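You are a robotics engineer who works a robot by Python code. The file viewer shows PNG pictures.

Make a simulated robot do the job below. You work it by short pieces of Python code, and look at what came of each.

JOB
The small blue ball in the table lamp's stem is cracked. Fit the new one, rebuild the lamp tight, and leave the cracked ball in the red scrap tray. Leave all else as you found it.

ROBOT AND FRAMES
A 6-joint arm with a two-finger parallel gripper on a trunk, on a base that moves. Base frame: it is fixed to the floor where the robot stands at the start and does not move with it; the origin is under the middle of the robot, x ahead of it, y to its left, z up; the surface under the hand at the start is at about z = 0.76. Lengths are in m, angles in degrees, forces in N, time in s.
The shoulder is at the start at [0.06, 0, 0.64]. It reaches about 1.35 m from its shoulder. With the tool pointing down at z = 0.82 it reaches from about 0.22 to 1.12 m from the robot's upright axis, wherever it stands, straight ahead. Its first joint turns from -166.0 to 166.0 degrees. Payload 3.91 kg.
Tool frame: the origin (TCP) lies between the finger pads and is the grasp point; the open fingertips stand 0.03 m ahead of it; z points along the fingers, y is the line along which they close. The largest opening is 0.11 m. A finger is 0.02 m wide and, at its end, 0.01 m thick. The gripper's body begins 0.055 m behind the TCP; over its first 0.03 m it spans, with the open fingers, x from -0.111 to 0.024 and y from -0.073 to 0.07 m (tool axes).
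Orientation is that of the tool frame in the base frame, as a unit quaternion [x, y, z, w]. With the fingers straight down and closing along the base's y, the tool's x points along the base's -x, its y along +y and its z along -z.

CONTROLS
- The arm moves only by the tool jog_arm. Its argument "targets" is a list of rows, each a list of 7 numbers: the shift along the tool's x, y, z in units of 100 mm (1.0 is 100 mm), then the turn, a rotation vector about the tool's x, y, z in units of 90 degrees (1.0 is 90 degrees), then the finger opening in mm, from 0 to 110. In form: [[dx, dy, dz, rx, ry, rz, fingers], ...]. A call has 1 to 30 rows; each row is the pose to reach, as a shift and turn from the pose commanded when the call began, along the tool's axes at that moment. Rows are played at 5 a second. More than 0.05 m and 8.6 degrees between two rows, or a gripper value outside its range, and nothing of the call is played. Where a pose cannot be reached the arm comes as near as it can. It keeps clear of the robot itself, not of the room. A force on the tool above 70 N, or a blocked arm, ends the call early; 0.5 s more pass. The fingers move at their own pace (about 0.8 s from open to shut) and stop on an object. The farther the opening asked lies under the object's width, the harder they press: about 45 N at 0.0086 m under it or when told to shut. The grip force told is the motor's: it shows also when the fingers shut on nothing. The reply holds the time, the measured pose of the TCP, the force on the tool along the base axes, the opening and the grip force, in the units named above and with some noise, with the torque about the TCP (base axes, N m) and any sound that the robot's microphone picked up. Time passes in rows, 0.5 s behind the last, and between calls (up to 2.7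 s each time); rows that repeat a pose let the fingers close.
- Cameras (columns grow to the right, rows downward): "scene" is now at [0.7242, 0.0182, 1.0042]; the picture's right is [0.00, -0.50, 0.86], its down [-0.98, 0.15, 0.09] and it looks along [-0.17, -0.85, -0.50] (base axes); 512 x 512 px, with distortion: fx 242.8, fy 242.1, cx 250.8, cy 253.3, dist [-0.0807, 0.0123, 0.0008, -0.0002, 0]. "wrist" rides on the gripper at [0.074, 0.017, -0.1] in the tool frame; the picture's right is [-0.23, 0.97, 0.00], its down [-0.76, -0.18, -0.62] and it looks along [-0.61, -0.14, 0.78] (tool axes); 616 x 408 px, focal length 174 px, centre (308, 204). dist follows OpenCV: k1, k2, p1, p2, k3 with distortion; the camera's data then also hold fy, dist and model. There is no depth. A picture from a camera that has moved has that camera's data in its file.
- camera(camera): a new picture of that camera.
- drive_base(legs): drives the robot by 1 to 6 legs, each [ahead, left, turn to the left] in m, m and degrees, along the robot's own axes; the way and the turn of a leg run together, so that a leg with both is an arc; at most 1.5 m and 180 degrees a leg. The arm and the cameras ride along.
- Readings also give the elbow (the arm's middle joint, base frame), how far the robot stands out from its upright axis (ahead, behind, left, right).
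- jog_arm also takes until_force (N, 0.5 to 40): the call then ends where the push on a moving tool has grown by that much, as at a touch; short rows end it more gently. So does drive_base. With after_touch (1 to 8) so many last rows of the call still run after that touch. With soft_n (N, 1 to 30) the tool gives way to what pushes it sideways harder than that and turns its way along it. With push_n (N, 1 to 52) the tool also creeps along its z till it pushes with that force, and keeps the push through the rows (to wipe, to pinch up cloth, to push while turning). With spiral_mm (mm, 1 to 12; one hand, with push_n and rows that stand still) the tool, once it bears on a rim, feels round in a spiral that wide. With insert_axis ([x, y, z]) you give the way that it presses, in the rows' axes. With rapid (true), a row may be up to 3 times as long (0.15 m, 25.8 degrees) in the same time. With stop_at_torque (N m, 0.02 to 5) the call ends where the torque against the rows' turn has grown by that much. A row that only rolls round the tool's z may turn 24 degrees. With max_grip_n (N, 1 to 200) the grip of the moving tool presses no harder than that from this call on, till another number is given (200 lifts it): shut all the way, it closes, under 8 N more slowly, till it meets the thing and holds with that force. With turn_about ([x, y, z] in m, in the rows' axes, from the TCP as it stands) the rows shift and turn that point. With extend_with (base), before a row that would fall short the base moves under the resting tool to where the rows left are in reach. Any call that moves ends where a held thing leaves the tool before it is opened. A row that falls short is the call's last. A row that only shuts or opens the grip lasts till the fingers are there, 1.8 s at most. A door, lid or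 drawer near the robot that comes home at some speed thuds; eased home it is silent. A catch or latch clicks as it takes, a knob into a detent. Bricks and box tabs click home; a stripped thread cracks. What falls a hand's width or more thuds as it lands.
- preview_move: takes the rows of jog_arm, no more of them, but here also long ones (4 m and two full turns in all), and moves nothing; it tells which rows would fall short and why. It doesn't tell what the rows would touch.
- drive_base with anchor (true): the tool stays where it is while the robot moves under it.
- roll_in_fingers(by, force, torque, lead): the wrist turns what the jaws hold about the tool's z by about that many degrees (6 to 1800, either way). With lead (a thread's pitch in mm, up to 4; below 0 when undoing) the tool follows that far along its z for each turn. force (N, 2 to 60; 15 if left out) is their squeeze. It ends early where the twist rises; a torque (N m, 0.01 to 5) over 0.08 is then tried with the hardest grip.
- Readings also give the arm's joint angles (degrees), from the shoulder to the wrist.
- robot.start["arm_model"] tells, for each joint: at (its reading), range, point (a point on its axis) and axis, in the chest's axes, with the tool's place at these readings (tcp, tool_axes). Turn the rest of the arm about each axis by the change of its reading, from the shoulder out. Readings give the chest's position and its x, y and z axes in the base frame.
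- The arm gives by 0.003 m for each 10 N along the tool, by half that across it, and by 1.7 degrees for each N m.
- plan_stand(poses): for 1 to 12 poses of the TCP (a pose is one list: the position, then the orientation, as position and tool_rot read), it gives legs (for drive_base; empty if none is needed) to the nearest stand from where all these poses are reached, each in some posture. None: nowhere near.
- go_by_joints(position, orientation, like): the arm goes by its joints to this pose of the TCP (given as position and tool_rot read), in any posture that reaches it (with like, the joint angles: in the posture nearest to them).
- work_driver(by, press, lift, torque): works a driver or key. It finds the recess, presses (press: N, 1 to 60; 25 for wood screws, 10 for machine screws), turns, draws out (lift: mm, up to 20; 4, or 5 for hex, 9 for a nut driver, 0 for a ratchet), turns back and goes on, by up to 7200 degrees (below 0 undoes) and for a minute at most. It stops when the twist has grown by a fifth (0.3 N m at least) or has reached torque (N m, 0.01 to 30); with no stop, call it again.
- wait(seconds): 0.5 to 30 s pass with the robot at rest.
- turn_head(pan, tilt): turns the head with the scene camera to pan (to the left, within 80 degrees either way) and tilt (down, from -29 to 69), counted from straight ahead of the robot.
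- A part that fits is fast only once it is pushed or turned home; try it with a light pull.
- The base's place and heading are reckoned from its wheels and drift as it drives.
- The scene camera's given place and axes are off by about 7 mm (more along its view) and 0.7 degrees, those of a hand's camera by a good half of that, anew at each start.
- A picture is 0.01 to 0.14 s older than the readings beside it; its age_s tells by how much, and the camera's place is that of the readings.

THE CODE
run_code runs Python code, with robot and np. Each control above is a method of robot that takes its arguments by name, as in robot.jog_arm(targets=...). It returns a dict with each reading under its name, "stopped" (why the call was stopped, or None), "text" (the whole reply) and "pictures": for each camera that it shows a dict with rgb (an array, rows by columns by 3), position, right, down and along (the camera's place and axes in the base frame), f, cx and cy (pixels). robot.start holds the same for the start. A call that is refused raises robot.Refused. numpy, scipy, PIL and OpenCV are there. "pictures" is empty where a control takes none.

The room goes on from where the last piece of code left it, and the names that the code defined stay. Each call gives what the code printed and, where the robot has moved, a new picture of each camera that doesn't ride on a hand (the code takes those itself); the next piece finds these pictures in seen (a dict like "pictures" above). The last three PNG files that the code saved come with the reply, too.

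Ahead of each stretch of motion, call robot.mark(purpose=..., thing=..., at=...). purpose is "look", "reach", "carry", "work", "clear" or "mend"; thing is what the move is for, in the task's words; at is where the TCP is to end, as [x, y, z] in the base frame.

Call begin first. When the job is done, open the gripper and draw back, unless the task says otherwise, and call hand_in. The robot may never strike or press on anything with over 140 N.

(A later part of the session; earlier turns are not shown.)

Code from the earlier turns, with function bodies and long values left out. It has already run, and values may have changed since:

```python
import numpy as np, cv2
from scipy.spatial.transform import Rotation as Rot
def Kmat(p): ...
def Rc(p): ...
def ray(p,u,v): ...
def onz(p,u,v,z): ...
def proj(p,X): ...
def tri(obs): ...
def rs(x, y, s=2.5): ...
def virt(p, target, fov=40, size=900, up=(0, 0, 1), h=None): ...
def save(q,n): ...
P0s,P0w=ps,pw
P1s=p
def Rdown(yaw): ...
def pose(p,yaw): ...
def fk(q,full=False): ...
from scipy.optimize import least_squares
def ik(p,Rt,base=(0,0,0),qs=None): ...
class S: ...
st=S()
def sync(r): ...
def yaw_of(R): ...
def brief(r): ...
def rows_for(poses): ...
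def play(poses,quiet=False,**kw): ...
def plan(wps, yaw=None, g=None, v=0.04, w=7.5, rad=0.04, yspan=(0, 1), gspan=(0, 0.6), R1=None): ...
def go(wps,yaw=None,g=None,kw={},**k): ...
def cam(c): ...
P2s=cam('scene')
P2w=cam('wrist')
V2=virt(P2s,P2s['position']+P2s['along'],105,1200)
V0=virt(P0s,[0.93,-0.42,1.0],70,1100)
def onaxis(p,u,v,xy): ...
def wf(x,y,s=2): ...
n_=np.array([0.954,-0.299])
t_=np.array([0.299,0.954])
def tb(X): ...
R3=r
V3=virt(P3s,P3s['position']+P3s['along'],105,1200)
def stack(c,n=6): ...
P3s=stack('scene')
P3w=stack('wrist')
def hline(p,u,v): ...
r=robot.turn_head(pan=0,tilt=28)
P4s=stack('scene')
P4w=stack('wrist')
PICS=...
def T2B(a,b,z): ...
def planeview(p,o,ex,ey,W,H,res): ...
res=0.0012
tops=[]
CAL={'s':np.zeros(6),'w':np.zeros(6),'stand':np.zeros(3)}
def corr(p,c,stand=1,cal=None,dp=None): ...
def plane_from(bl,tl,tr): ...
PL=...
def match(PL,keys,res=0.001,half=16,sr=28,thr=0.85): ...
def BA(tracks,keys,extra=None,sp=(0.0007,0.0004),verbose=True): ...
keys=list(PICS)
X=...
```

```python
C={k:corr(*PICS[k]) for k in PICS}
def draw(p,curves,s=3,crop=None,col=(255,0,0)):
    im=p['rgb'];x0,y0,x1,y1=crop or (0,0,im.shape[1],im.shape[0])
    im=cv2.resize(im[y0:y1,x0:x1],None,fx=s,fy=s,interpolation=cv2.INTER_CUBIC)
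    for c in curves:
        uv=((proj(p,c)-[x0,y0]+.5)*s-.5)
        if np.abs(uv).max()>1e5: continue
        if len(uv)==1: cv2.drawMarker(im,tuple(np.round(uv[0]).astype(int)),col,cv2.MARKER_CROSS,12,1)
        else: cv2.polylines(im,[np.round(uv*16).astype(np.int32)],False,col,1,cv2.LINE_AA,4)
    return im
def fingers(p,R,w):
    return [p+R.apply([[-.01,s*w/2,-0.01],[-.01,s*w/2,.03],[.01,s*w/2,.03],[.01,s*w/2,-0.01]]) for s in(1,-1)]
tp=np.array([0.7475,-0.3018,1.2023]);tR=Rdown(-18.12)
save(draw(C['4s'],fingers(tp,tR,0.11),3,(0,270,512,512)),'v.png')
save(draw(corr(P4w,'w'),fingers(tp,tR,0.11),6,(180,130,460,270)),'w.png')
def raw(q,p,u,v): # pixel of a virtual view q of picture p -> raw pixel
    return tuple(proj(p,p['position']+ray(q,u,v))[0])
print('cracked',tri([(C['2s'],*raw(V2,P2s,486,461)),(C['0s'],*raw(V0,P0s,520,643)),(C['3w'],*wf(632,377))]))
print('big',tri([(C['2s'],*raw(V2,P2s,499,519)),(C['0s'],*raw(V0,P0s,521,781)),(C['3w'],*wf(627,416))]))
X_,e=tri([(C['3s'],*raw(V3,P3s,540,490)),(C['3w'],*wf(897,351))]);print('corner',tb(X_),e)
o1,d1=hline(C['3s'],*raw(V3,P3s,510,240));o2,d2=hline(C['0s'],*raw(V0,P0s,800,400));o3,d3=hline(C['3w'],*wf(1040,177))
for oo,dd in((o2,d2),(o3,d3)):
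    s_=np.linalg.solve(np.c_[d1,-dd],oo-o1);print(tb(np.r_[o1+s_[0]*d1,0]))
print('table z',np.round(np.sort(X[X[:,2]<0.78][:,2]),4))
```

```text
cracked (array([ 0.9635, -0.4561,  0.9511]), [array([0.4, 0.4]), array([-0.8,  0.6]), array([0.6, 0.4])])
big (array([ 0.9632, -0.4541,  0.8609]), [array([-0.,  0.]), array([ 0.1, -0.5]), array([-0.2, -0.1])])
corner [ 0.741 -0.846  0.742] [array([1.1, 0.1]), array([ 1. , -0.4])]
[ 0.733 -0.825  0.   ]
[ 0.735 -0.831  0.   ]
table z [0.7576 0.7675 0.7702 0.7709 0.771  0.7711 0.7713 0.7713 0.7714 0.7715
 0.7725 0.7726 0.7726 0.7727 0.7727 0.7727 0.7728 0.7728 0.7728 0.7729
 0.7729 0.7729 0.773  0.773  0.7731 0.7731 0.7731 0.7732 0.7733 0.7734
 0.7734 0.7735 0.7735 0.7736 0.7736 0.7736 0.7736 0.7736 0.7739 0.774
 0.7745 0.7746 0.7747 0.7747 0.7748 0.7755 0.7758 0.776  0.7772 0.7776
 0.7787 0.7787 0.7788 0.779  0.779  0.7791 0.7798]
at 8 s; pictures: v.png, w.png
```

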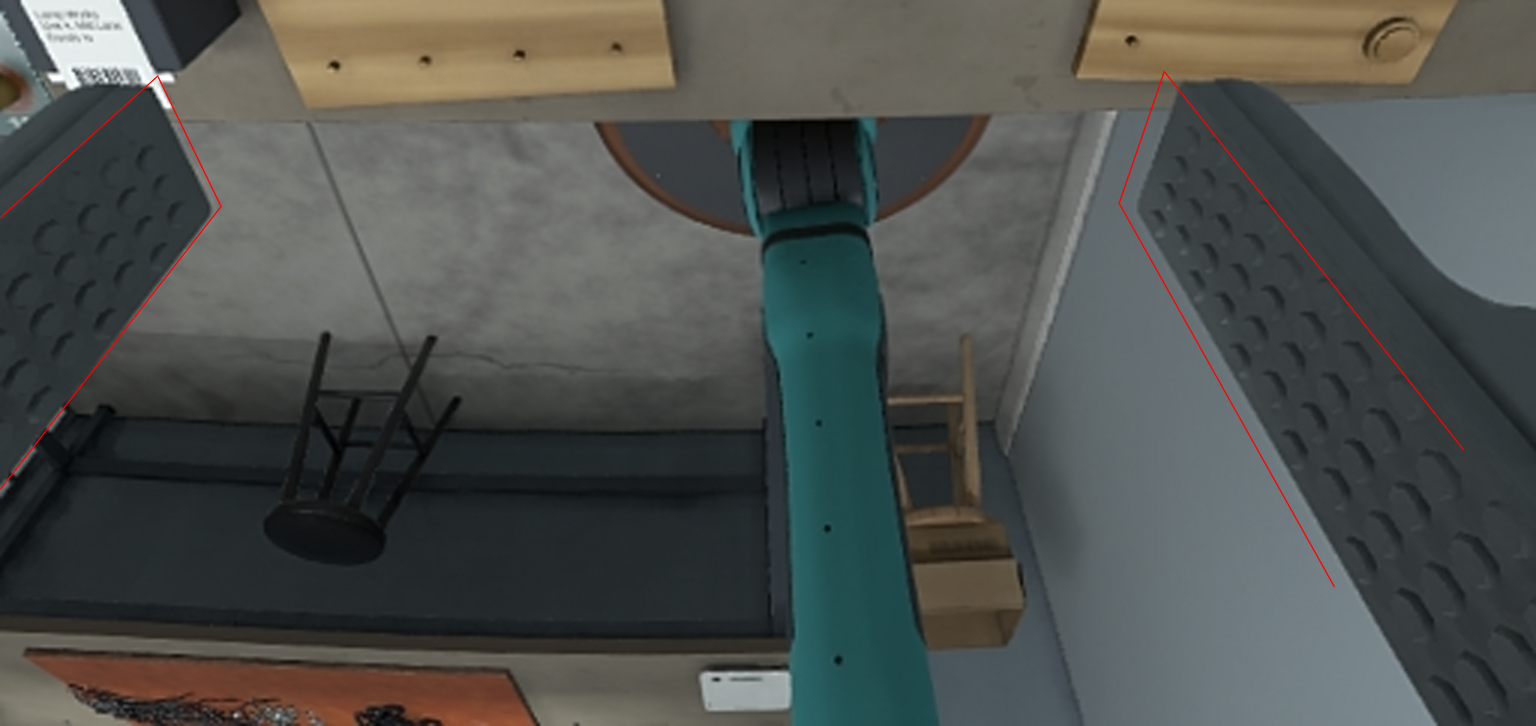

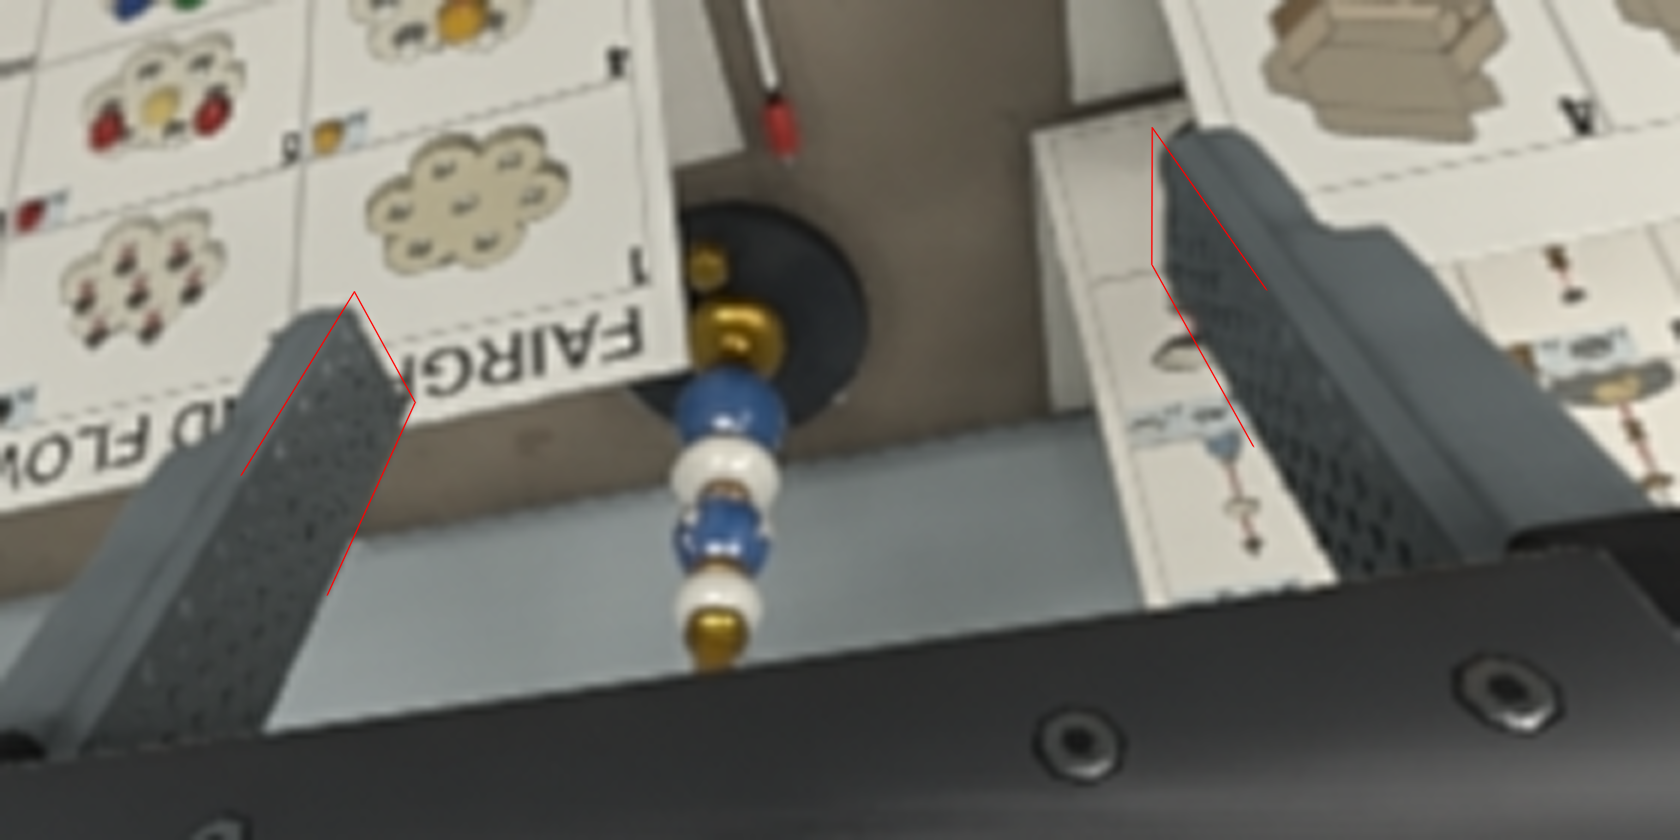

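```python
TH=np.linspace(0,2*np.pi,73)
def circ(xy,z,r,th=TH): return np.c_[xy[0]+r*np.cos(th),xy[1]+r*np.sin(th),np.full(len(th),z)]
def sil(p,c,r,th=TH):
    d=np.array(c)-p['position'];D=np.linalg.norm(d);d/=D;e1=np.cross(d,[0.01,0.02,1]);e1/=np.linalg.norm(e1);e2=np.cross(d,e1)
    return np.array(c)-d*r*r/D+r*np.sqrt(1-(r/D)**2)*(np.outer(np.cos(th),e1)+np.outer(np.sin(th),e2))
from scipy.ndimage import map_coordinates,gaussian_filter1d
def edges(p,curve,sr=4,ch=None,sign=0,thr=2.5):
    uv=proj(p,curve);tg=np.gradient(uv,axis=0);tg/=np.linalg.norm(tg,axis=1)[:,None]+1e-9;nr=np.c_[tg[:,1],-tg[:,0]]
    if np.mean(((uv-uv.mean(0))*nr).sum(1))<0: nr=-nr
    s=np.arange(-sr,sr+.01,.2);Q=uv[:,None]+s[None,:,None]*nr[:,None];im=p['rgb'].astype(float)
    I=np.stack([map_coordinates(im[...,c],[Q[...,1],Q[...,0]],order=3,mode='nearest') for c in range(3)],-1)
    G=gaussian_filter1d(I,3,axis=1,order=1)*5
    g=np.linalg.norm(G,axis=2) if ch is None else (np.abs(G@ch) if sign==0 else sign*(G@ch))
    k=g.argmax(1);ok=(k>1)&(k<len(s)-2)&(g.max(1)>thr)&(uv[:,0]>sr)&(uv[:,1]>sr)&(uv[:,0]<im.shape[1]-sr)&(uv[:,1]<im.shape[0]-sr)
    return Q[np.arange(len(uv)),k],nr,ok
def fit(fn,x0,views,srs=(5,3,2),fix=(),ek={},verbose=True):
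    x=np.array(x0,float);free=[i for i in range(len(x)) if i not in fix]
    for sr in srs:
        E=[edges(p,fn(p,x),sr,**ek) for p in views]
        def f(y):
            xx=x.copy();xx[free]=y
            return np.concatenate([((proj(p,fn(p,xx))-q)*nr).sum(1)[ok] for p,(q,nr,ok) in zip(views,E)])
        s=least_squares(f,x[free],loss='cauchy',f_scale=0.35,x_scale=1e-3);x[free]=s.x
    if verbose: print(np.round(x,4),'n',[int(e[2].sum()) for e in E],'med px %.2f'%np.median(np.abs(s.fun)))
    return x
fsph=lambda p,x:sil(p,x[:3],x[3]);fcir=lambda p,x:circ(x[:2],x[2],x[3])
bulb=fit(fsph,[0.9634,-0.455,1.15,0.028],[C['3s'],C['2s']],srs=(8,4,2))
rim=fit(fcir,[0.9634,-0.455,1.122,0.071],[C['3s'],C['2s']],srs=(8,4,2),ek=dict(ch=np.array([1,0,0.]),sign=-1))
cb=fit(fsph,[0.9634,-0.455,0.951,0.022],[C['0s'],C['2s'],C['3w'],C['1s']],srs=(2,2))
bb=fit(fsph,[0.9634,-0.455,0.861,0.028],[C['0s'],C['2s'],C['3w']],srs=(2,2))
L=rim[:2].copy()
def side(p,xy,z0,z1,res=0.0003,W=0.16):
    d=np.r_[np.array(xy)-p['position'][:2],0];d/=np.linalg.norm(d);ex=np.cross(d,[0,0,1])
    im,_,_=planeview(p,np.r_[xy,z1]-ex*W/2,ex,np.array([0,0,-1.]),W,z1-z0,res);im=im.copy()
    for z in np.arange(np.ceil(z0*100),z1*100):
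        y=int(round((z1-z/100)/res));cv2.line(im,(0,y),(30,y),(255,0,0),1);cv2.putText(im,'%.2f'%(z/100),(32,y+4),0,.4,(255,0,0),1)
    for k in range(-int(W*50),int(W*50)+1):
        x=int(round((W/2+k/100)/res));cv2.line(im,(x,0),(x,24 if k==0 else 10),(255,0,0),1)
    return im
save(np.hstack([side(C[k],L,0.88,1.19,0.00025,0.15) for k in('0s','1s','2s')]),'v.png')
q=virt(C['3s'],np.r_[L,1.1],48,1100)
save(draw(q,[sil(q,bulb[:3],bulb[3]),circ(L,rim[2],rim[3])],1),'v2.png')
```

```text
[ 0.9638 -0.4558  1.1464  0.0275] n [45, 73] med px 0.20
[ 0.9638 -0.4558  1.1218  0.0687] n [37, 64] med px 0.18
[ 0.9644 -0.4559  0.9534  0.0221] n [73, 73, 73, 73] med px 0.37
[ 0.964  -0.4557  0.8613  0.0282] n [73, 73, 73] med px 0.22
at 8 s; pictures: v.png, v2.png
```

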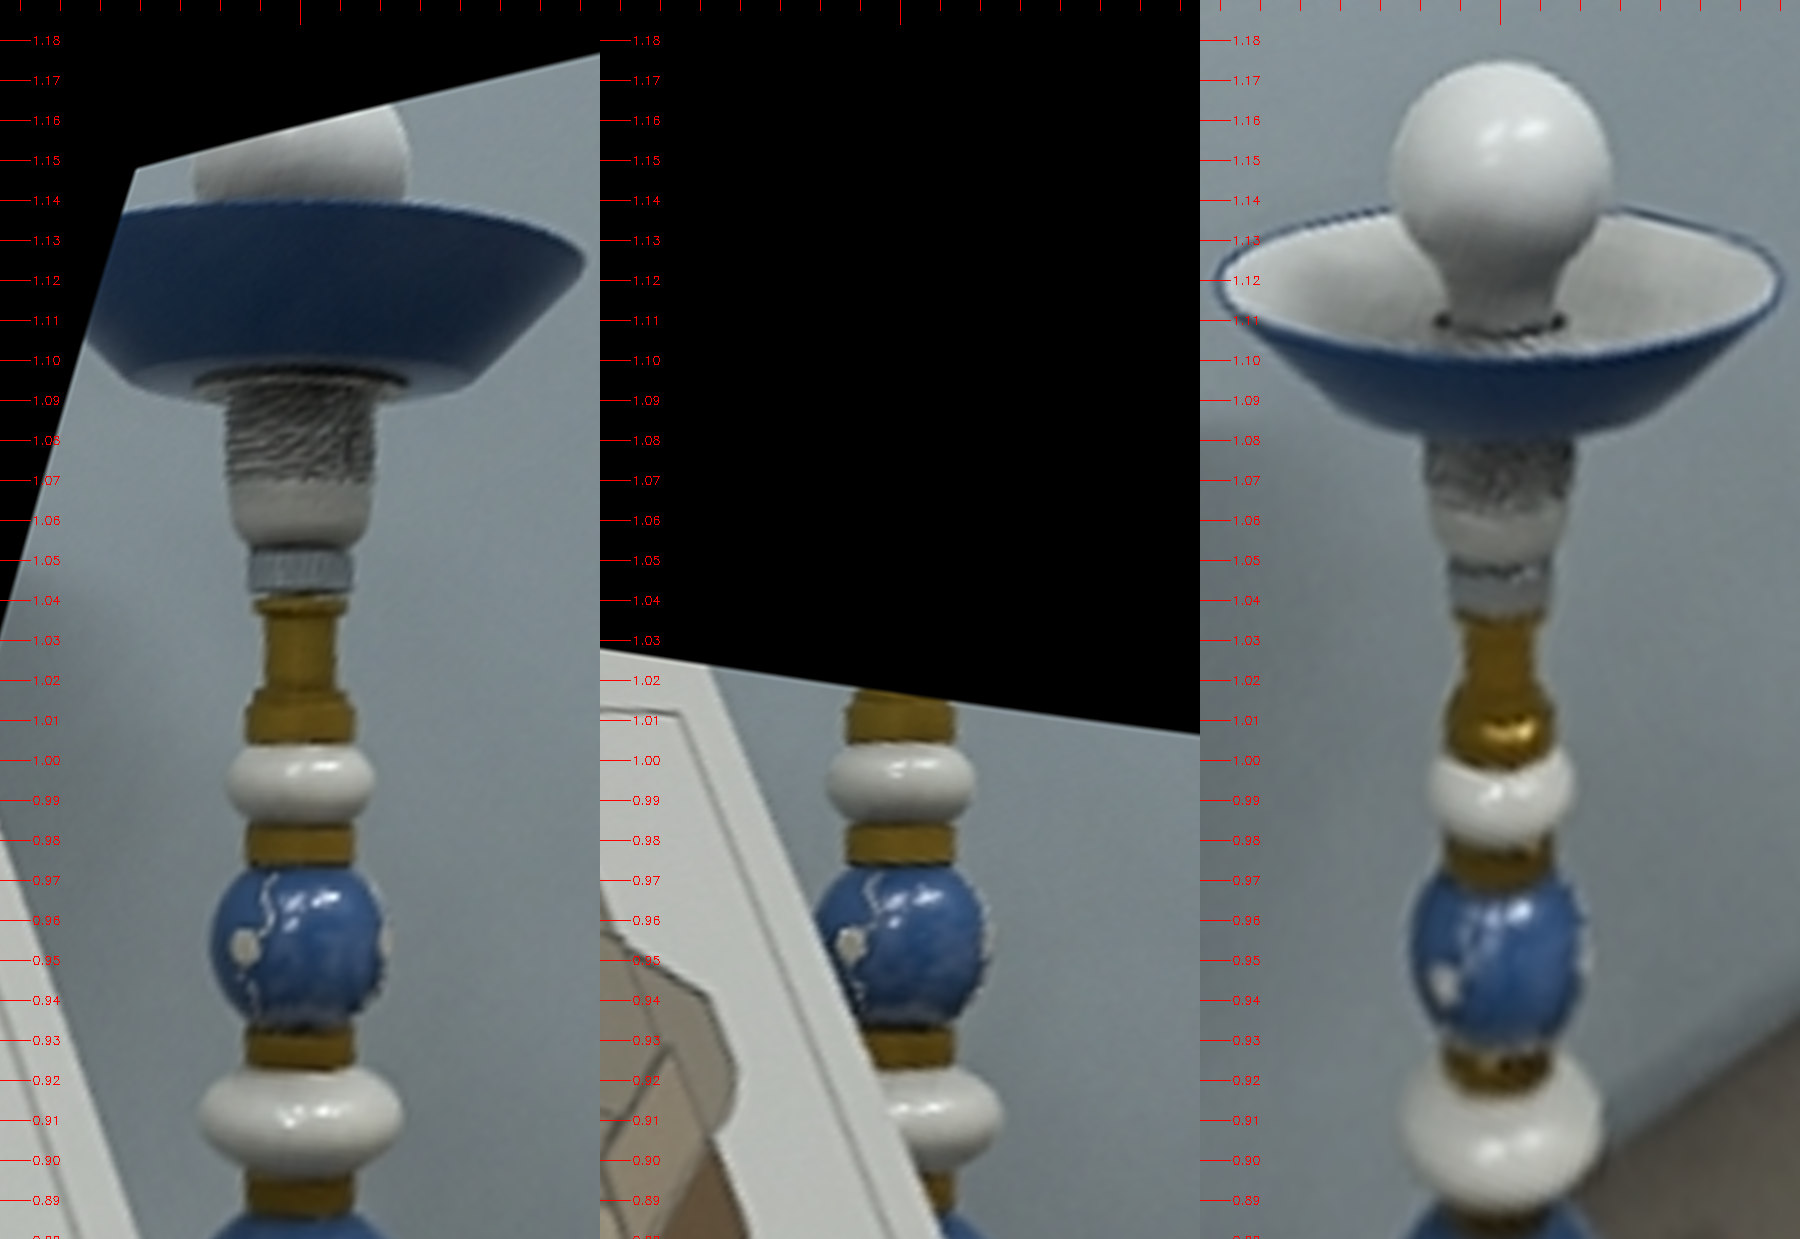

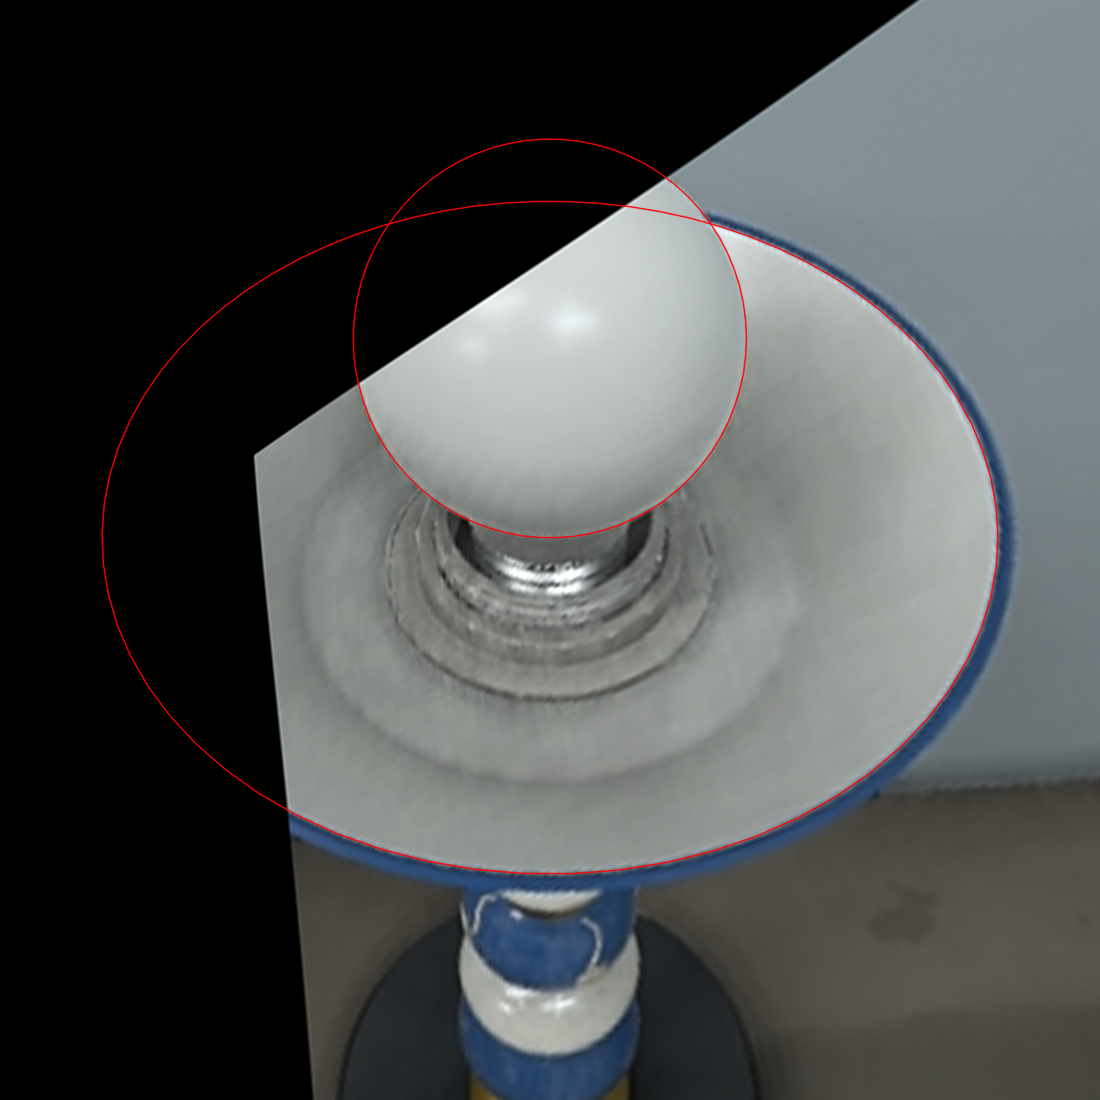

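```python
for k,pts in (('3s',[raw(V3,P3s,*uv) for uv in((540,490),(480,612),(415,750))]),('3w',[wf(*uv) for uv in((897,351),(760,376),(700,387),(560,412),(40,508))])):
    print(k,[tb(onz(C[k],*uv,0.76)) for uv in pts])
st.p=tp.copy();st.R=tR
pl=plan([[0.875,-0.48,1.2],[L[0],L[1],1.185]],yaw=-160,g=85,yspan=(0,0.8),rad=0.05)
print(len(pl));print(robot.preview_move(targets=rows_for(pl[:30]))['text'])
for z in(1.15,1.19,1.2,1.21,1.22):
    print(z,robot.preview_move(targets=rows_for([(np.r_[L,z],Rdown(-100),80),(np.r_[L,z],Rdown(-170),80)]))['text'])
```

```text
3s [array([ 0.731, -0.815,  0.76 ]), array([ 0.734, -0.516,  0.76 ]), array([ 0.733, -0.308,  0.76 ])]
3w [array([ 0.728, -0.827,  0.76 ]), array([ 0.727, -0.476,  0.76 ]), array([ 0.727, -0.337,  0.76 ]), array([ 0.727, -0.042,  0.76 ]), array([0.723, 0.793, 0.76 ])]
26
every row is in reach
1.15 every row is in reach
1.19 would fall short: row 2 (row 2: the arm would meet the robot's body; short by 0.0 m and 8.0 degrees; no clear posture reaches the last pose from here; it does with the base 0.1 m ahead and 0.0 to the left; it does with the tool turned by [3.0, -15.0, 0.0] degrees about the base axes; with extend_with the robot looks for a place from which the rows are in reach)
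1.2 would fall short: row 2 (row 2: the arm would meet the robot's body; short by 0.0 m and 11.0 degrees; no clear posture reaches the last pose from here; it does with the base 0.1 m ahead and 0.0 to the left; it does with the tool turned by [-9.0, -12.0, 0.0] degrees about the base axes; with extend_with the robot looks for a place from which the rows are in reach)
1.21 would fall short: row 2 (row 2: the arm would meet the robot's body; short by 0.0 m and 16.0 degrees; no clear posture reaches the last pose from here; it does with the base 0.071 m ahead and 0.071 to the left; it does with the tool turned by [5.0, -30.0, 0.0] degrees about the base axes; with extend_with the robot looks for a place from which the rows are in reach)
1.22 would fall short: row 1, 2 (row 1: joint 5 at its end (1 is at the shoulder); short by 0.007 m and 2.0 degrees; no clear posture reaches the last pose from here; it does with the base 0.2 m ahead and 0.0 to the left; it does with the tool turned by [5.0, -30.0, 0.0] degrees about the base axes; with extend_with the robot looks for a place from which the rows are in reach)
at 8 s; pictures: scene
```

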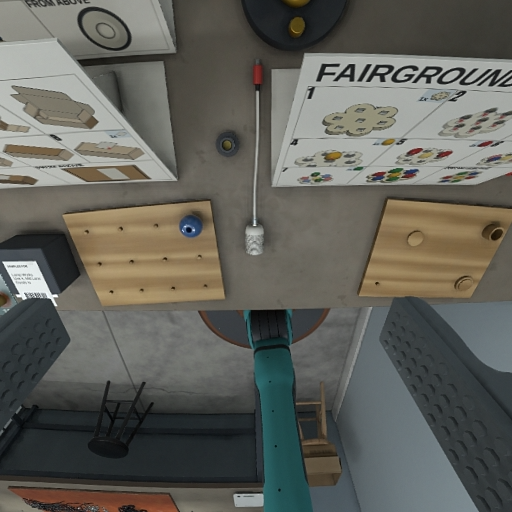

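```python
robot.mark(purpose='reach',thing='bulb',at=[L[0],L[1],1.147])
pl=plan([[0.878,-0.505,1.198],[L[0],L[1],1.182]],yaw=-150,g=85,yspan=(0,0.78),rad=0.05)
print(robot.preview_move(targets=rows_for(pl))['text'])
r=play(pl);print(r['stands out'])
def snap(name,n=5):
    PICS[name+'s']=(stack('scene',n),'s',1);PICS[name+'w']=(stack('wrist',n),'w',1)
    C[name+'s']=corr(*PICS[name+'s']);C[name+'w']=corr(*PICS[name+'w']);return C[name+'s'],C[name+'w']
s,w=snap('5')
cv=lambda p:[sil(p,bulb[:3],bulb[3]),circ(L,rim[2],rim[3])]
save(draw(s,cv(s),2.2),'v.png');save(draw(w,cv(w),2.4),'w.png')
```

```text
every row is in reach
t 13.3 p [0.9635, -0.4563, 1.1812] yaw -150.1 z [ 0.001  0.002 -1.   ] F [0.3, 0.2, -0.1] T [-0.01, 0.02, -0.04] w 0.0852 0.1 q [0.0, 24.5, 0.0, 45.5, 0.1, 109.8, 132.0] stop None ["joints allow a turn about the tool's z of: [10.0, -270.0]"]
[0.94, 0.305, 0.305, 0.305]
at 13 s; pictures: scene, v.png, w.png
```

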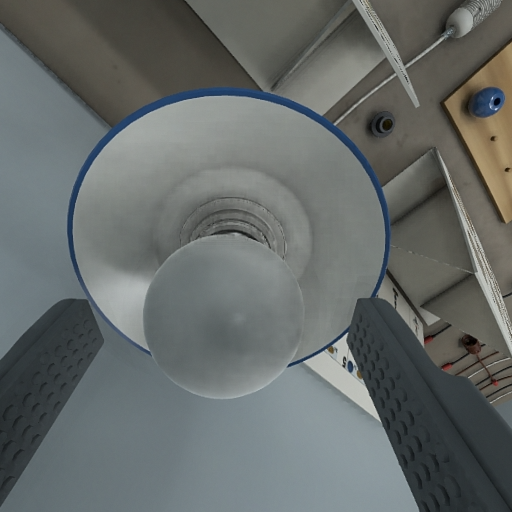

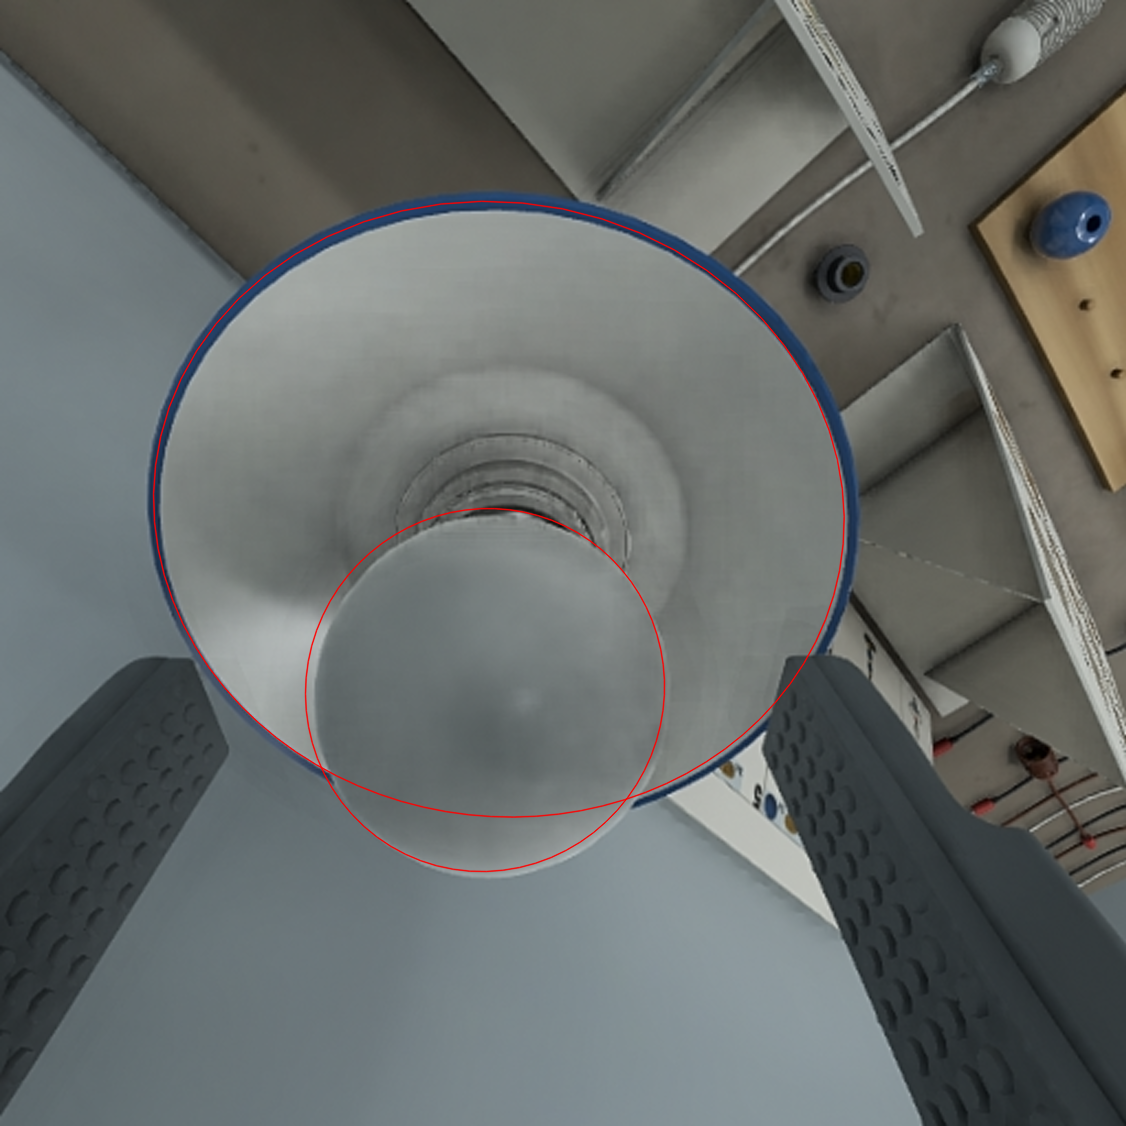

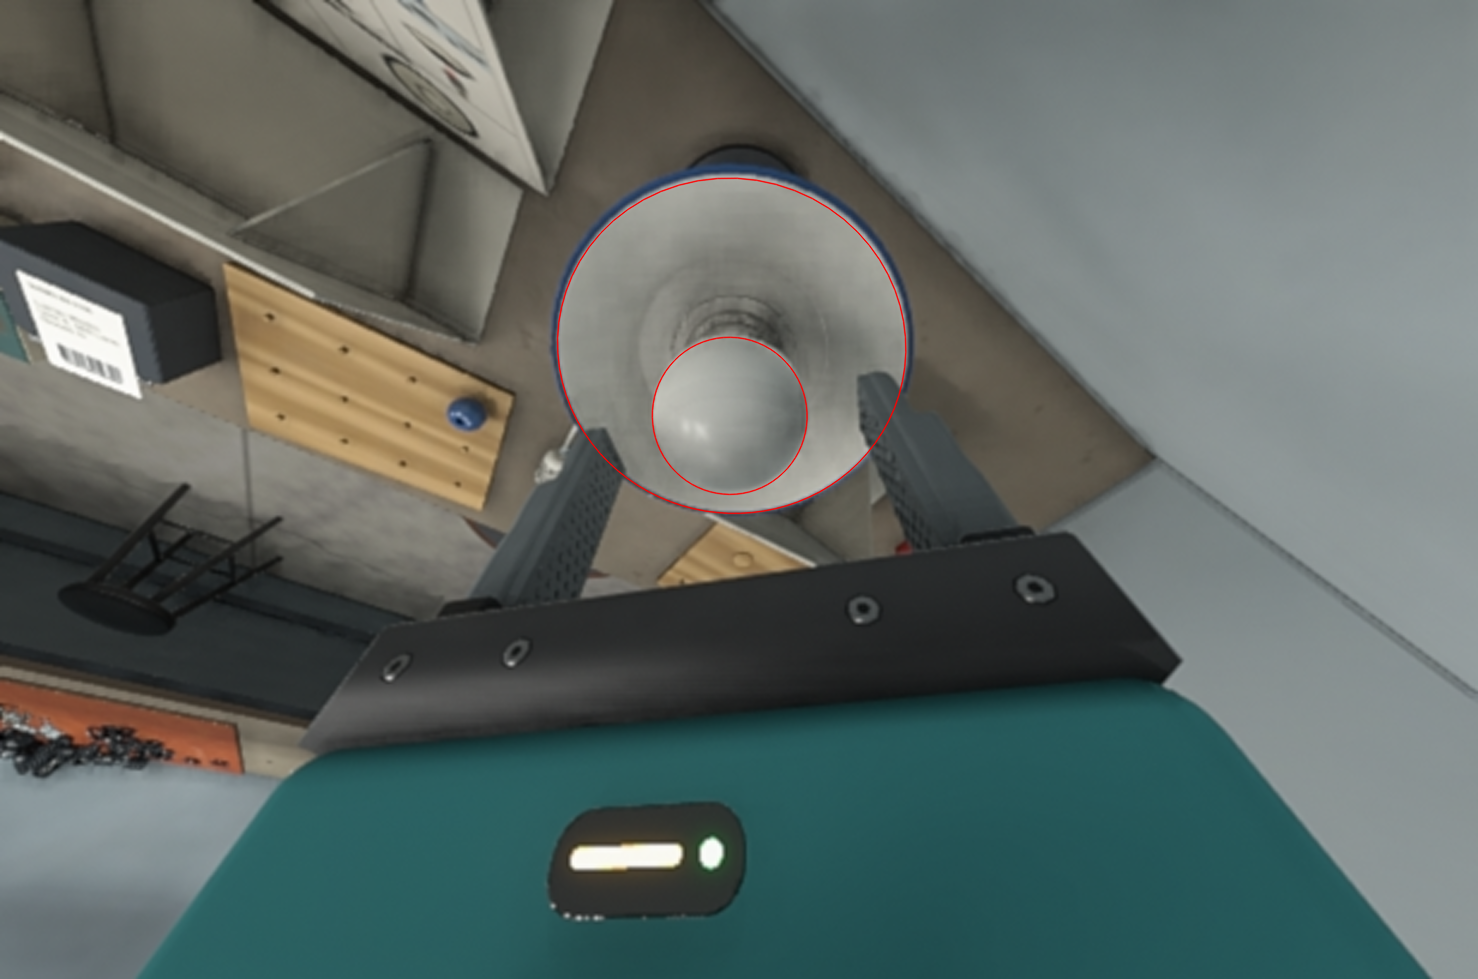

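```python
SH=[] # shapes: dict(fn,x,keys,ek)
def BA2(tracks,keys,shapes,sp=(0.0007,0.0004),sr=3):
    nk=len(keys);ti=[];ki=[];xy=[]
    for i,t in enumerate(tracks):
        for k,(u,v) in t.items():
            p=PICS[k][0];c=Rc(p).T@ray(p,u,v);ti.append(i);ki.append(keys.index(k));xy.append(c)
    ti,ki,xy=np.array(ti),np.array(ki),np.array(xy);fs=np.array([PICS[k][0]['f'] for k in keys])[ki];wt=np.ones(len(ti))
    ns=[len(s['x']) for s in shapes];o0=15+6*nk;off=np.r_[0,np.cumsum(ns)].astype(int)+o0
    def cams(x):
        cal={'s':x[:6],'w':x[6:12],'stand':x[12:15]};dp=x[15:o0].reshape(nk,6)
        return [corr(*PICS[k],cal=cal,dp=dp[i]) for i,k in enumerate(keys)]
    def geo(ps_):
        O=np.array([p['position'] for p in ps_])[ki];D=np.einsum('nij,nj->ni',np.array([Rc(p) for p in ps_])[ki],xy)
        D/=np.linalg.norm(D,axis=1)[:,None];M=np.eye(3)-D[:,:,None]*D[:,None,:];w=wt.copy()
        for it in range(2):
            A=np.zeros((len(tracks),3,3));b=np.zeros((len(tracks),3))
            np.add.at(A,ti,M*w[:,None,None]);np.add.at(b,ti,np.einsum('nij,nj->ni',M,O)*w[:,None])
            X=np.linalg.solve(A+1e-9*np.eye(3),b[...,None])[...,0];d=X[ti]-O;dist=np.linalg.norm(d,axis=1);w=wt*(fs/dist/500)**2
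        return X,np.einsum('nij,nj->ni',M,d)/dist[:,None]*fs[:,None]
    sig=np.r_[[0.009]*3,[0.007]*3,[0.005]*3,[0.004]*3,0.005,0.005,0.01,np.tile([sp[0]]*3+[sp[1]]*3,nk)]
    x=np.concatenate([CAL['s'],CAL['w'],CAL['stand'],np.zeros(6*nk)]+[s['x'] for s in shapes])
    for it in range(4):
        ps_=cams(x);E=[]
        for j,s in enumerate(shapes):
            for k in s['keys']:
                p=ps_[keys.index(k)];xs=x[off[j]:off[j+1]];q,nr,ok=edges(p,s['fn'](p,xs),max(2,sr-it*1.5),**s.get('ek',{}))
                e=((proj(p,s['fn'](p,xs))-q)*nr).sum(1);w=ok/(1+(e/(3 if it==0 else .6))**2)
                E.append((j,keys.index(k),q,nr,w))
        def ed(x,ps_): return [((proj(ps_[i],shapes[j]['fn'](ps_[i],x[off[j]:off[j+1]]))-q)*nr).sum(1)*w for j,i,q,nr,w in E]
        def f(x):
            ps_=cams(x);return np.concatenate([(geo(ps_)[1]*np.sqrt(wt)[:,None]/0.5).ravel(),x[:o0]/sig]+[e/0.7 for e in ed(x,ps_)])
        s=least_squares(f,x,x_scale=np.r_[sig,np.full(len(x)-o0,1e-3)],max_nfev=6);x=s.x;e=np.linalg.norm(geo(cams(x))[1],axis=1)
        wt=1/(1+(e/0.4)**2)**2
    sd=np.sqrt(np.diag(np.linalg.inv(s.jac.T@s.jac)))
    print([(k,int((ki==i).sum()),round(float(np.median(e[ki==i])),2)) for i,k in enumerate(keys) if (ki==i).any()])
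    print('edges',[(j,keys[i],round(float(np.sqrt(np.mean(r_[w>0]**2))),2)) for (j,i,q,nr,w),r_ in zip(E,ed(x,cams(x))) if (w>0).any()])
    for nm,sl in(('s',slice(0,6)),('w',slice(6,12)),('stand',slice(12,15))): print(nm,np.round(x[sl]*1000,1),'+-',np.round(sd[sl]*1000,1));CAL[nm]=x[sl].copy()
    print('dp max',np.round(np.abs(x[15:o0].reshape(nk,6)).max(0)*1000,2))
    for j,s_ in enumerate(shapes): s_['x']=x[off[j]:off[j+1]].copy();print(s_['name'],np.round(s_['x'],4),np.round(sd[off[j]:off[j+1]]*1000,1))
    for k,p in zip(keys,cams(x)): C[k]=p
    return geo(cams(x))[0]
SH=[dict(name='bulb',fn=fsph,x=bulb.copy(),keys=['2s','3s','5s','5w']),
    dict(name='rim',fn=fcir,x=rim.copy(),keys=['2s','3s','5s','5w'],ek=dict(ch=np.array([1,0,0.]),sign=-1))]
PL[2]=(T2B(0.30,0.36,0.773),np.r_[-t_,0],np.r_[-n_,0],1.05,0.28)
keys=list(PICS);TR=match(PL,keys,sr=8)
X=BA2(TR,keys,SH,sr=6)
```

```text
[('0s', 73, 0.08), ('1s', 75, 0.06), ('2s', 174, 0.08), ('3s', 36, 0.06), ('4s', 150, 0.09), ('0w', 51, 0.07), ('2w', 163, 0.1), ('3w', 145, 0.08), ('5s', 5, 0.2), ('5w', 27, 0.11)]
edges [(0, '2s', 0.19), (0, '3s', 0.18), (0, '5s', 0.2), (0, '5w', 0.22), (1, '2s', 0.16), (1, '3s', 0.12), (1, '5s', 0.1), (1, '5w', 0.18)]
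s [ 7.6 12.5  5.2  8.8  3.1  2. ] +- [0.9 0.8 1.  0.4 0.3 0.5]
w [-9.6  0.1 -9.8  3.1 -0.1  2.7] +- [1.  0.9 1.1 0.4 0.6 0.6]
stand [-0.2 -0.4 -1.1] +- [0.5 0.8 1. ]
dp max [0.34 0.39 0.24 0.15 0.31 0.22]
bulb [ 0.9643 -0.4555  1.1461  0.0275] [0.4 0.3 0.6 0.1]
rim [ 0.9644 -0.4555  1.1214  0.0687] [0.4 0.3 0.6 0.2]
at 13 s; pictures: none, as the robot has not moved
```

```python
L=np.array([0.9643,-0.4555])
ims=[]
for k in('5s','5w','3s','3w'):
    im,_,_=planeview(C[k],T2B(0.78,0.15,0.76),np.r_[-t_,0],np.r_[-n_,0],1.05,0.1,0.0006);im=im.copy()
    for a_ in(0.72,0.73,0.74):
        y=int(round((0.78-a_)/0.0006))
        for x in range(0,im.shape[1],100): cv2.line(im,(x,y),(x+12,y),(255,0,0),1)
    ims.append(im)
save(np.vstack(ims),'v.png')
def wq(x,y,s=2.4): return ((x+.5)/s-.5,(y+.5)/s-.5)
o1,d1=hline(C['3s'],*raw(V3,P3s,510,240));o3,d3=hline(C['3w'],*wf(1040,177))
for uv in((1200,492),(1400,639)):
    oo,dd=hline(C['5w'],*wq(*uv))
    for o_,d_ in((o1,d1),(o3,d3)):
        s_=np.linalg.solve(np.c_[d_,-dd],oo-o_);print(tb(np.r_[o_+s_[0]*d_,0]))
print(tb(np.r_[L,0]),robot.camera(camera='wrist').keys())
```

```text
[ 0.735 -0.827  0.   ]
[ 0.735 -0.828  0.   ]
[ 0.737 -0.833  0.   ]
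[ 0.737 -0.831  0.   ]
[ 0.614 -0.146  0.   ] dict_keys(['stopped', 'text', 'taken', 'pictures'])
at 13 s; pictures: v.png
```

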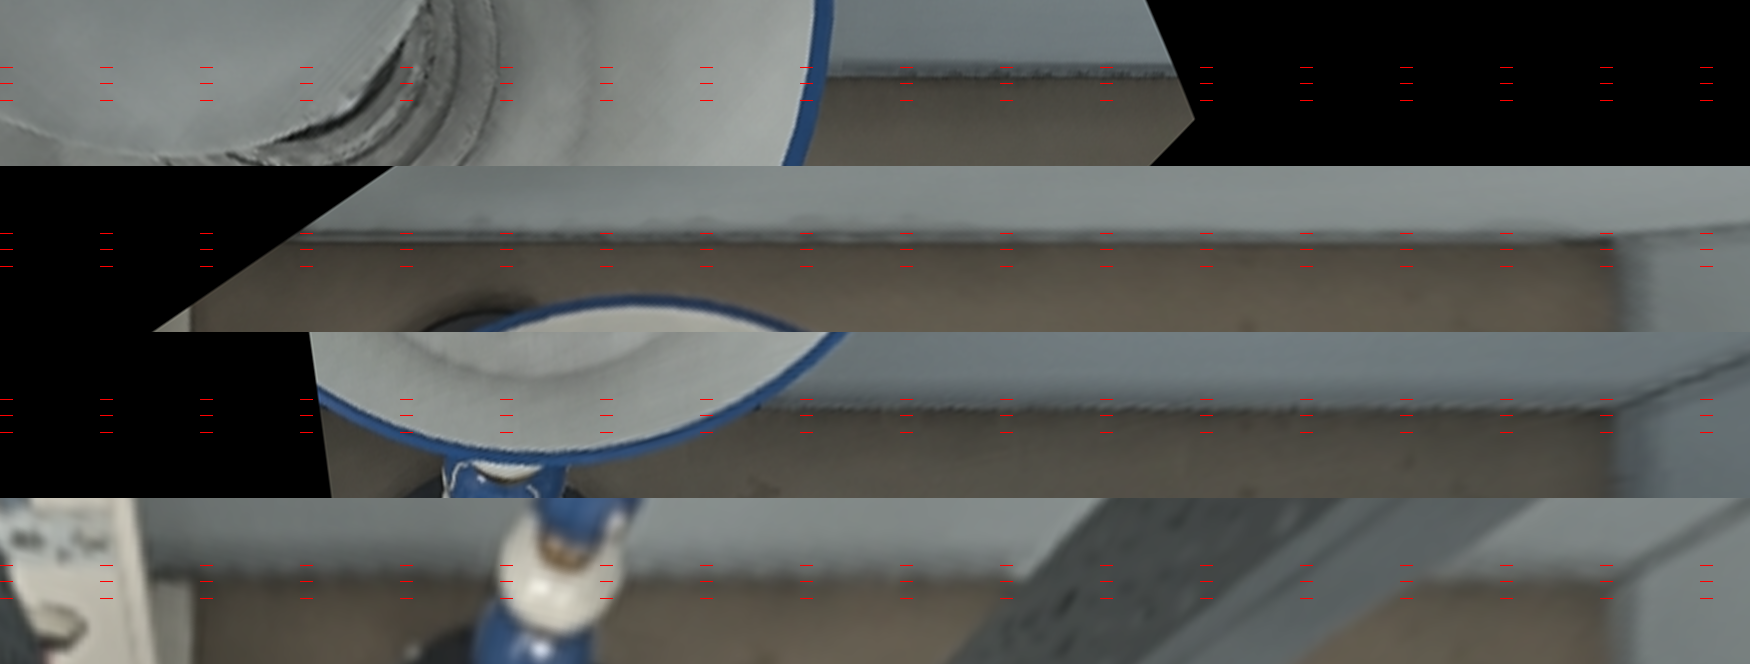

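```python
print({k:{a:b for a,b in p.items() if a!='rgb'} for k,p in r['pictures'].items()})
# tool pose from the wrist camera's (finer) data
Rw0=np.mean([Rot.from_quat(rr['tool_rot']).as_matrix().T@Rc(pp) for rr,pp in((robot.start,P0w),(R3,P3w),(r,PICS['5w'][0]))],0);RW=Rot.from_matrix(Rw0)
offs=[(Rot.from_matrix(Rc(pp))*RW.inv()).inv().apply(pp['position']-np.array(rr['position'])) for rr,pp in((robot.start,P0w),(R3,P3w),(r,PICS['5w'][0]),({'position':[0.6008,0.0794,1.2011]},P2w))]
print(np.array(offs));OW=np.mean(offs,0)
def toolpose(pw):
    R=Rot.from_matrix(Rc(pw))*RW.inv();return np.array(pw['position'])-R.apply(OW),R
def here(n=4):
    ps_=[toolpose(cam('wrist')) for _ in range(n)]
    st.p=np.mean([p for p,_ in ps_],0);st.R=Rot.concatenate([R for _,R in ps_]).mean();return st.p.copy()
print([toolpose(cam('wrist'))[0] for _ in range(4)])
here();print(st.p,st.R.apply([0,0,1]))
robot.mark(purpose='reach',thing='bulb',at=[L[0],L[1],1.146])
r=go([[L[0],L[1],1.146]],yaw=-150,g=64,v=0.015)
robot.mark(purpose='work',thing='bulb',at=[L[0],L[1],1.147])
r=robot.roll_in_fingers(by=-90,force=15,lead=-3.6);print(r['text'])
```

```text
{}
[[ 0.0728  0.017  -0.1014]
 [ 0.0727  0.0171 -0.1001]
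 [ 0.0742  0.0179 -0.1008]
 [ 0.0738  0.0171 -0.1004]]
[array([ 0.9646, -0.4565,  1.1814]), array([ 0.9646, -0.4565,  1.1814]), array([ 0.9646, -0.4565,  1.1814]), array([ 0.9646, -0.4565,  1.1814])]
[ 0.9646 -0.4565  1.1814] [-0.0011  0.0016 -1.    ]
t 14.8 p [0.9633, -0.4554, 1.1458] yaw -150.1 z [-0.003  0.003 -1.   ] F [-0.1, -1.0, -0.3] T [-0.01, 0.02, -0.02] w 0.0642 0.1 q [0.0, 22.4, 0.0, 52.7, 0.1, 104.7, 132.0] stop None ["joints allow a turn about the tool's z of: [20.0, -280.0]"]
t: 22.1
position: [0.9643, -0.4543, 1.1464]
tool_rot: [0.5, 0.866, -0.002, 0.001]
force: [0.3, 0.4, -0.4]
mean force: [-0.11, -0.18, -0.45]
wrist_torque: [0.01, -0.01, -0.01]
gripper_width: 0.0683
gripper_force: 0.0
joint angles: [-0.2, 22.5, 0.0, 52.5, -0.4, 104.7, 41.9]
elbow: [0.4656, -0.2916, 1.1672]
robot x, y, heading: [0.1533, -0.1924, -18.2]
stands out: [0.958, 0.305, 0.305, 0.305]
chest position: [0.2129, -0.2103, 0.6387]
chest axes: [[0.9502, -0.3115, -0.0048], [0.3115, 0.9502, 0.0], [0.0045, -0.0015, 1.0]]
head pan, tilt: [0.1, 28.1]
fingers rolled: -90.0
strokes: 2
at 22 s; pictures: scene
```

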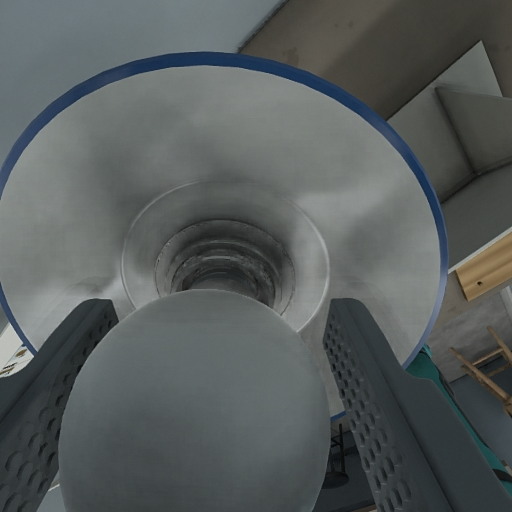

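```python
s,w=snap('6');print(toolpose(PICS['6w'][0])[0],r['position'])
b_=fit(fsph,[L[0],L[1],1.147,0.0275],[s,w],srs=(6,3,2))
def rollto(yaw,g=None,step=22):
    d=yaw-yaw_of(st.R);n=max(1,int(np.ceil(abs(d)/step)));g=st.g if g is None else g
    return [(st.p.copy(),Rot.from_euler('z',d*(i+1)/n,degrees=True)*st.R,g) for i in range(n)]
here(1);st.g=68
r=play(rollto(-150))
r=robot.roll_in_fingers(by=-105,force=15,lead=-3.6);brief(r)
```

```text
[ 0.9653 -0.4559  1.1463] [0.9643, -0.4543, 1.1464]
[ 0.9657 -0.4561  1.1476  0.0271] n [52, 73] med px 0.72
t 23.8 p [0.9645, -0.4543, 1.1462] yaw -150.1 z [-0.005  0.003 -1.   ] F [0.6, 0.6, -0.7] T [0.04, -0.01, 0.0] w 0.0683 0.0 q [-0.1, 22.7, 0.0, 52.3, 0.0, 105.1, 132.0] stop None ["joints allow a turn about the tool's z of: [20.0, -280.0]"]
t 33.4 p [0.9634, -0.4568, 1.1493] yaw -45.2 z [-0.004  0.002 -1.   ] F [0.7, 0.4, -0.1] T [-0.01, -0.05, 0.01] w 0.0684 0.1 q [-0.1, 22.7, 0.0, 52.1, 0.0, 105.3, 27.1] stop None ['mean force: [0.27, 0.09, 0.27]', 'fingers rolled: -105.0', 'strokes: 2']
at 33 s; pictures: scene
```

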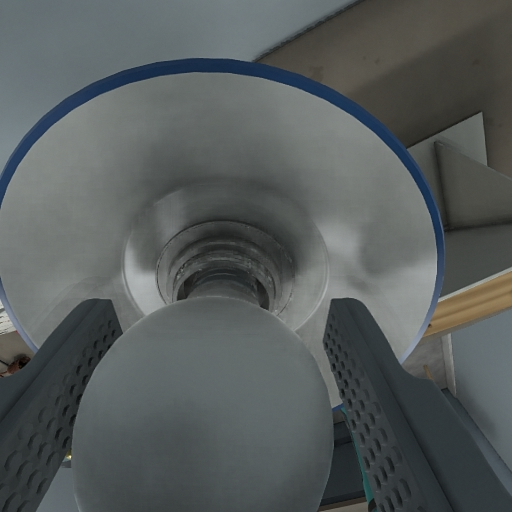

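```python
s,w=snap('7');print(toolpose(PICS['7w'][0])[0],toolpose(PICS['7w'][0])[1].apply([0,0,1]),r['position'],r['tool_rot'])
ekr=dict(ch=np.array([1,0,0.]),sign=-1);rim=SH[1]['x']
for k in '567':
    for c in 'sw':
        p=corr(*PICS[k+c]);print(k+c,end=' ');fit(fcir,rim,[p],srs=(6,3,2),fix=(3,),ek=ekr)
    pw_=PICS[k+'w'][0];ps_=PICS[k+'s'][0];tp_,tR_=toolpose(pw_);print('scene in tool',tR_.inv().apply(ps_['position']-tp_),tR_.inv().apply(ps_['along']))
fs2=lambda p,x:sil(p,x[:3],x[3])
b_=fit(fsph,[L[0],L[1],1.148,0.0275],[s,w],srs=(6,3,2),fix=(3,))
cv=lambda p:[sil(p,b_[:3],b_[3]),circ(L,rim[2],rim[3])]
save(draw(s,cv(s),2.2),'v.png');save(draw(w,cv(w),5,(180,20,440,270)),'w.png')
```

```text
[ 0.9635 -0.455   1.1476] [-0.0038  0.0008 -1.    ] [0.9634, -0.4568, 1.1493] [0.384, 0.923, 0.0, -0.002]
5s [ 0.9643 -0.4552  1.1215  0.0687] n [55] med px 0.01
5w [ 0.9646 -0.456   1.1218  0.0687] n [67] med px 0.01
scene in tool [-0.0617 -0.0006 -0.0317] [0.472  0.0012 0.8816]
6s [ 0.9644 -0.4555  1.1209  0.0687] n [32] med px 0.26
6w [ 0.9666 -0.4568  1.1215  0.0687] n [55] med px 0.24
scene in tool [-0.0595 -0.001  -0.0321] [0.4701 0.001  0.8826]
7s [ 0.9634 -0.4547  1.1218  0.0687] n [36] med px 0.43
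7w [ 0.9639 -0.4548  1.1218  0.0687] n [56] med px 0.19
scene in tool [-0.0614 -0.0004 -0.0321] [0.4715 0.0012 0.8819]
[ 0.9626 -0.4544  1.1481  0.0275] n [51, 73] med px 0.36
at 33 s; pictures: v.png, w.png
```

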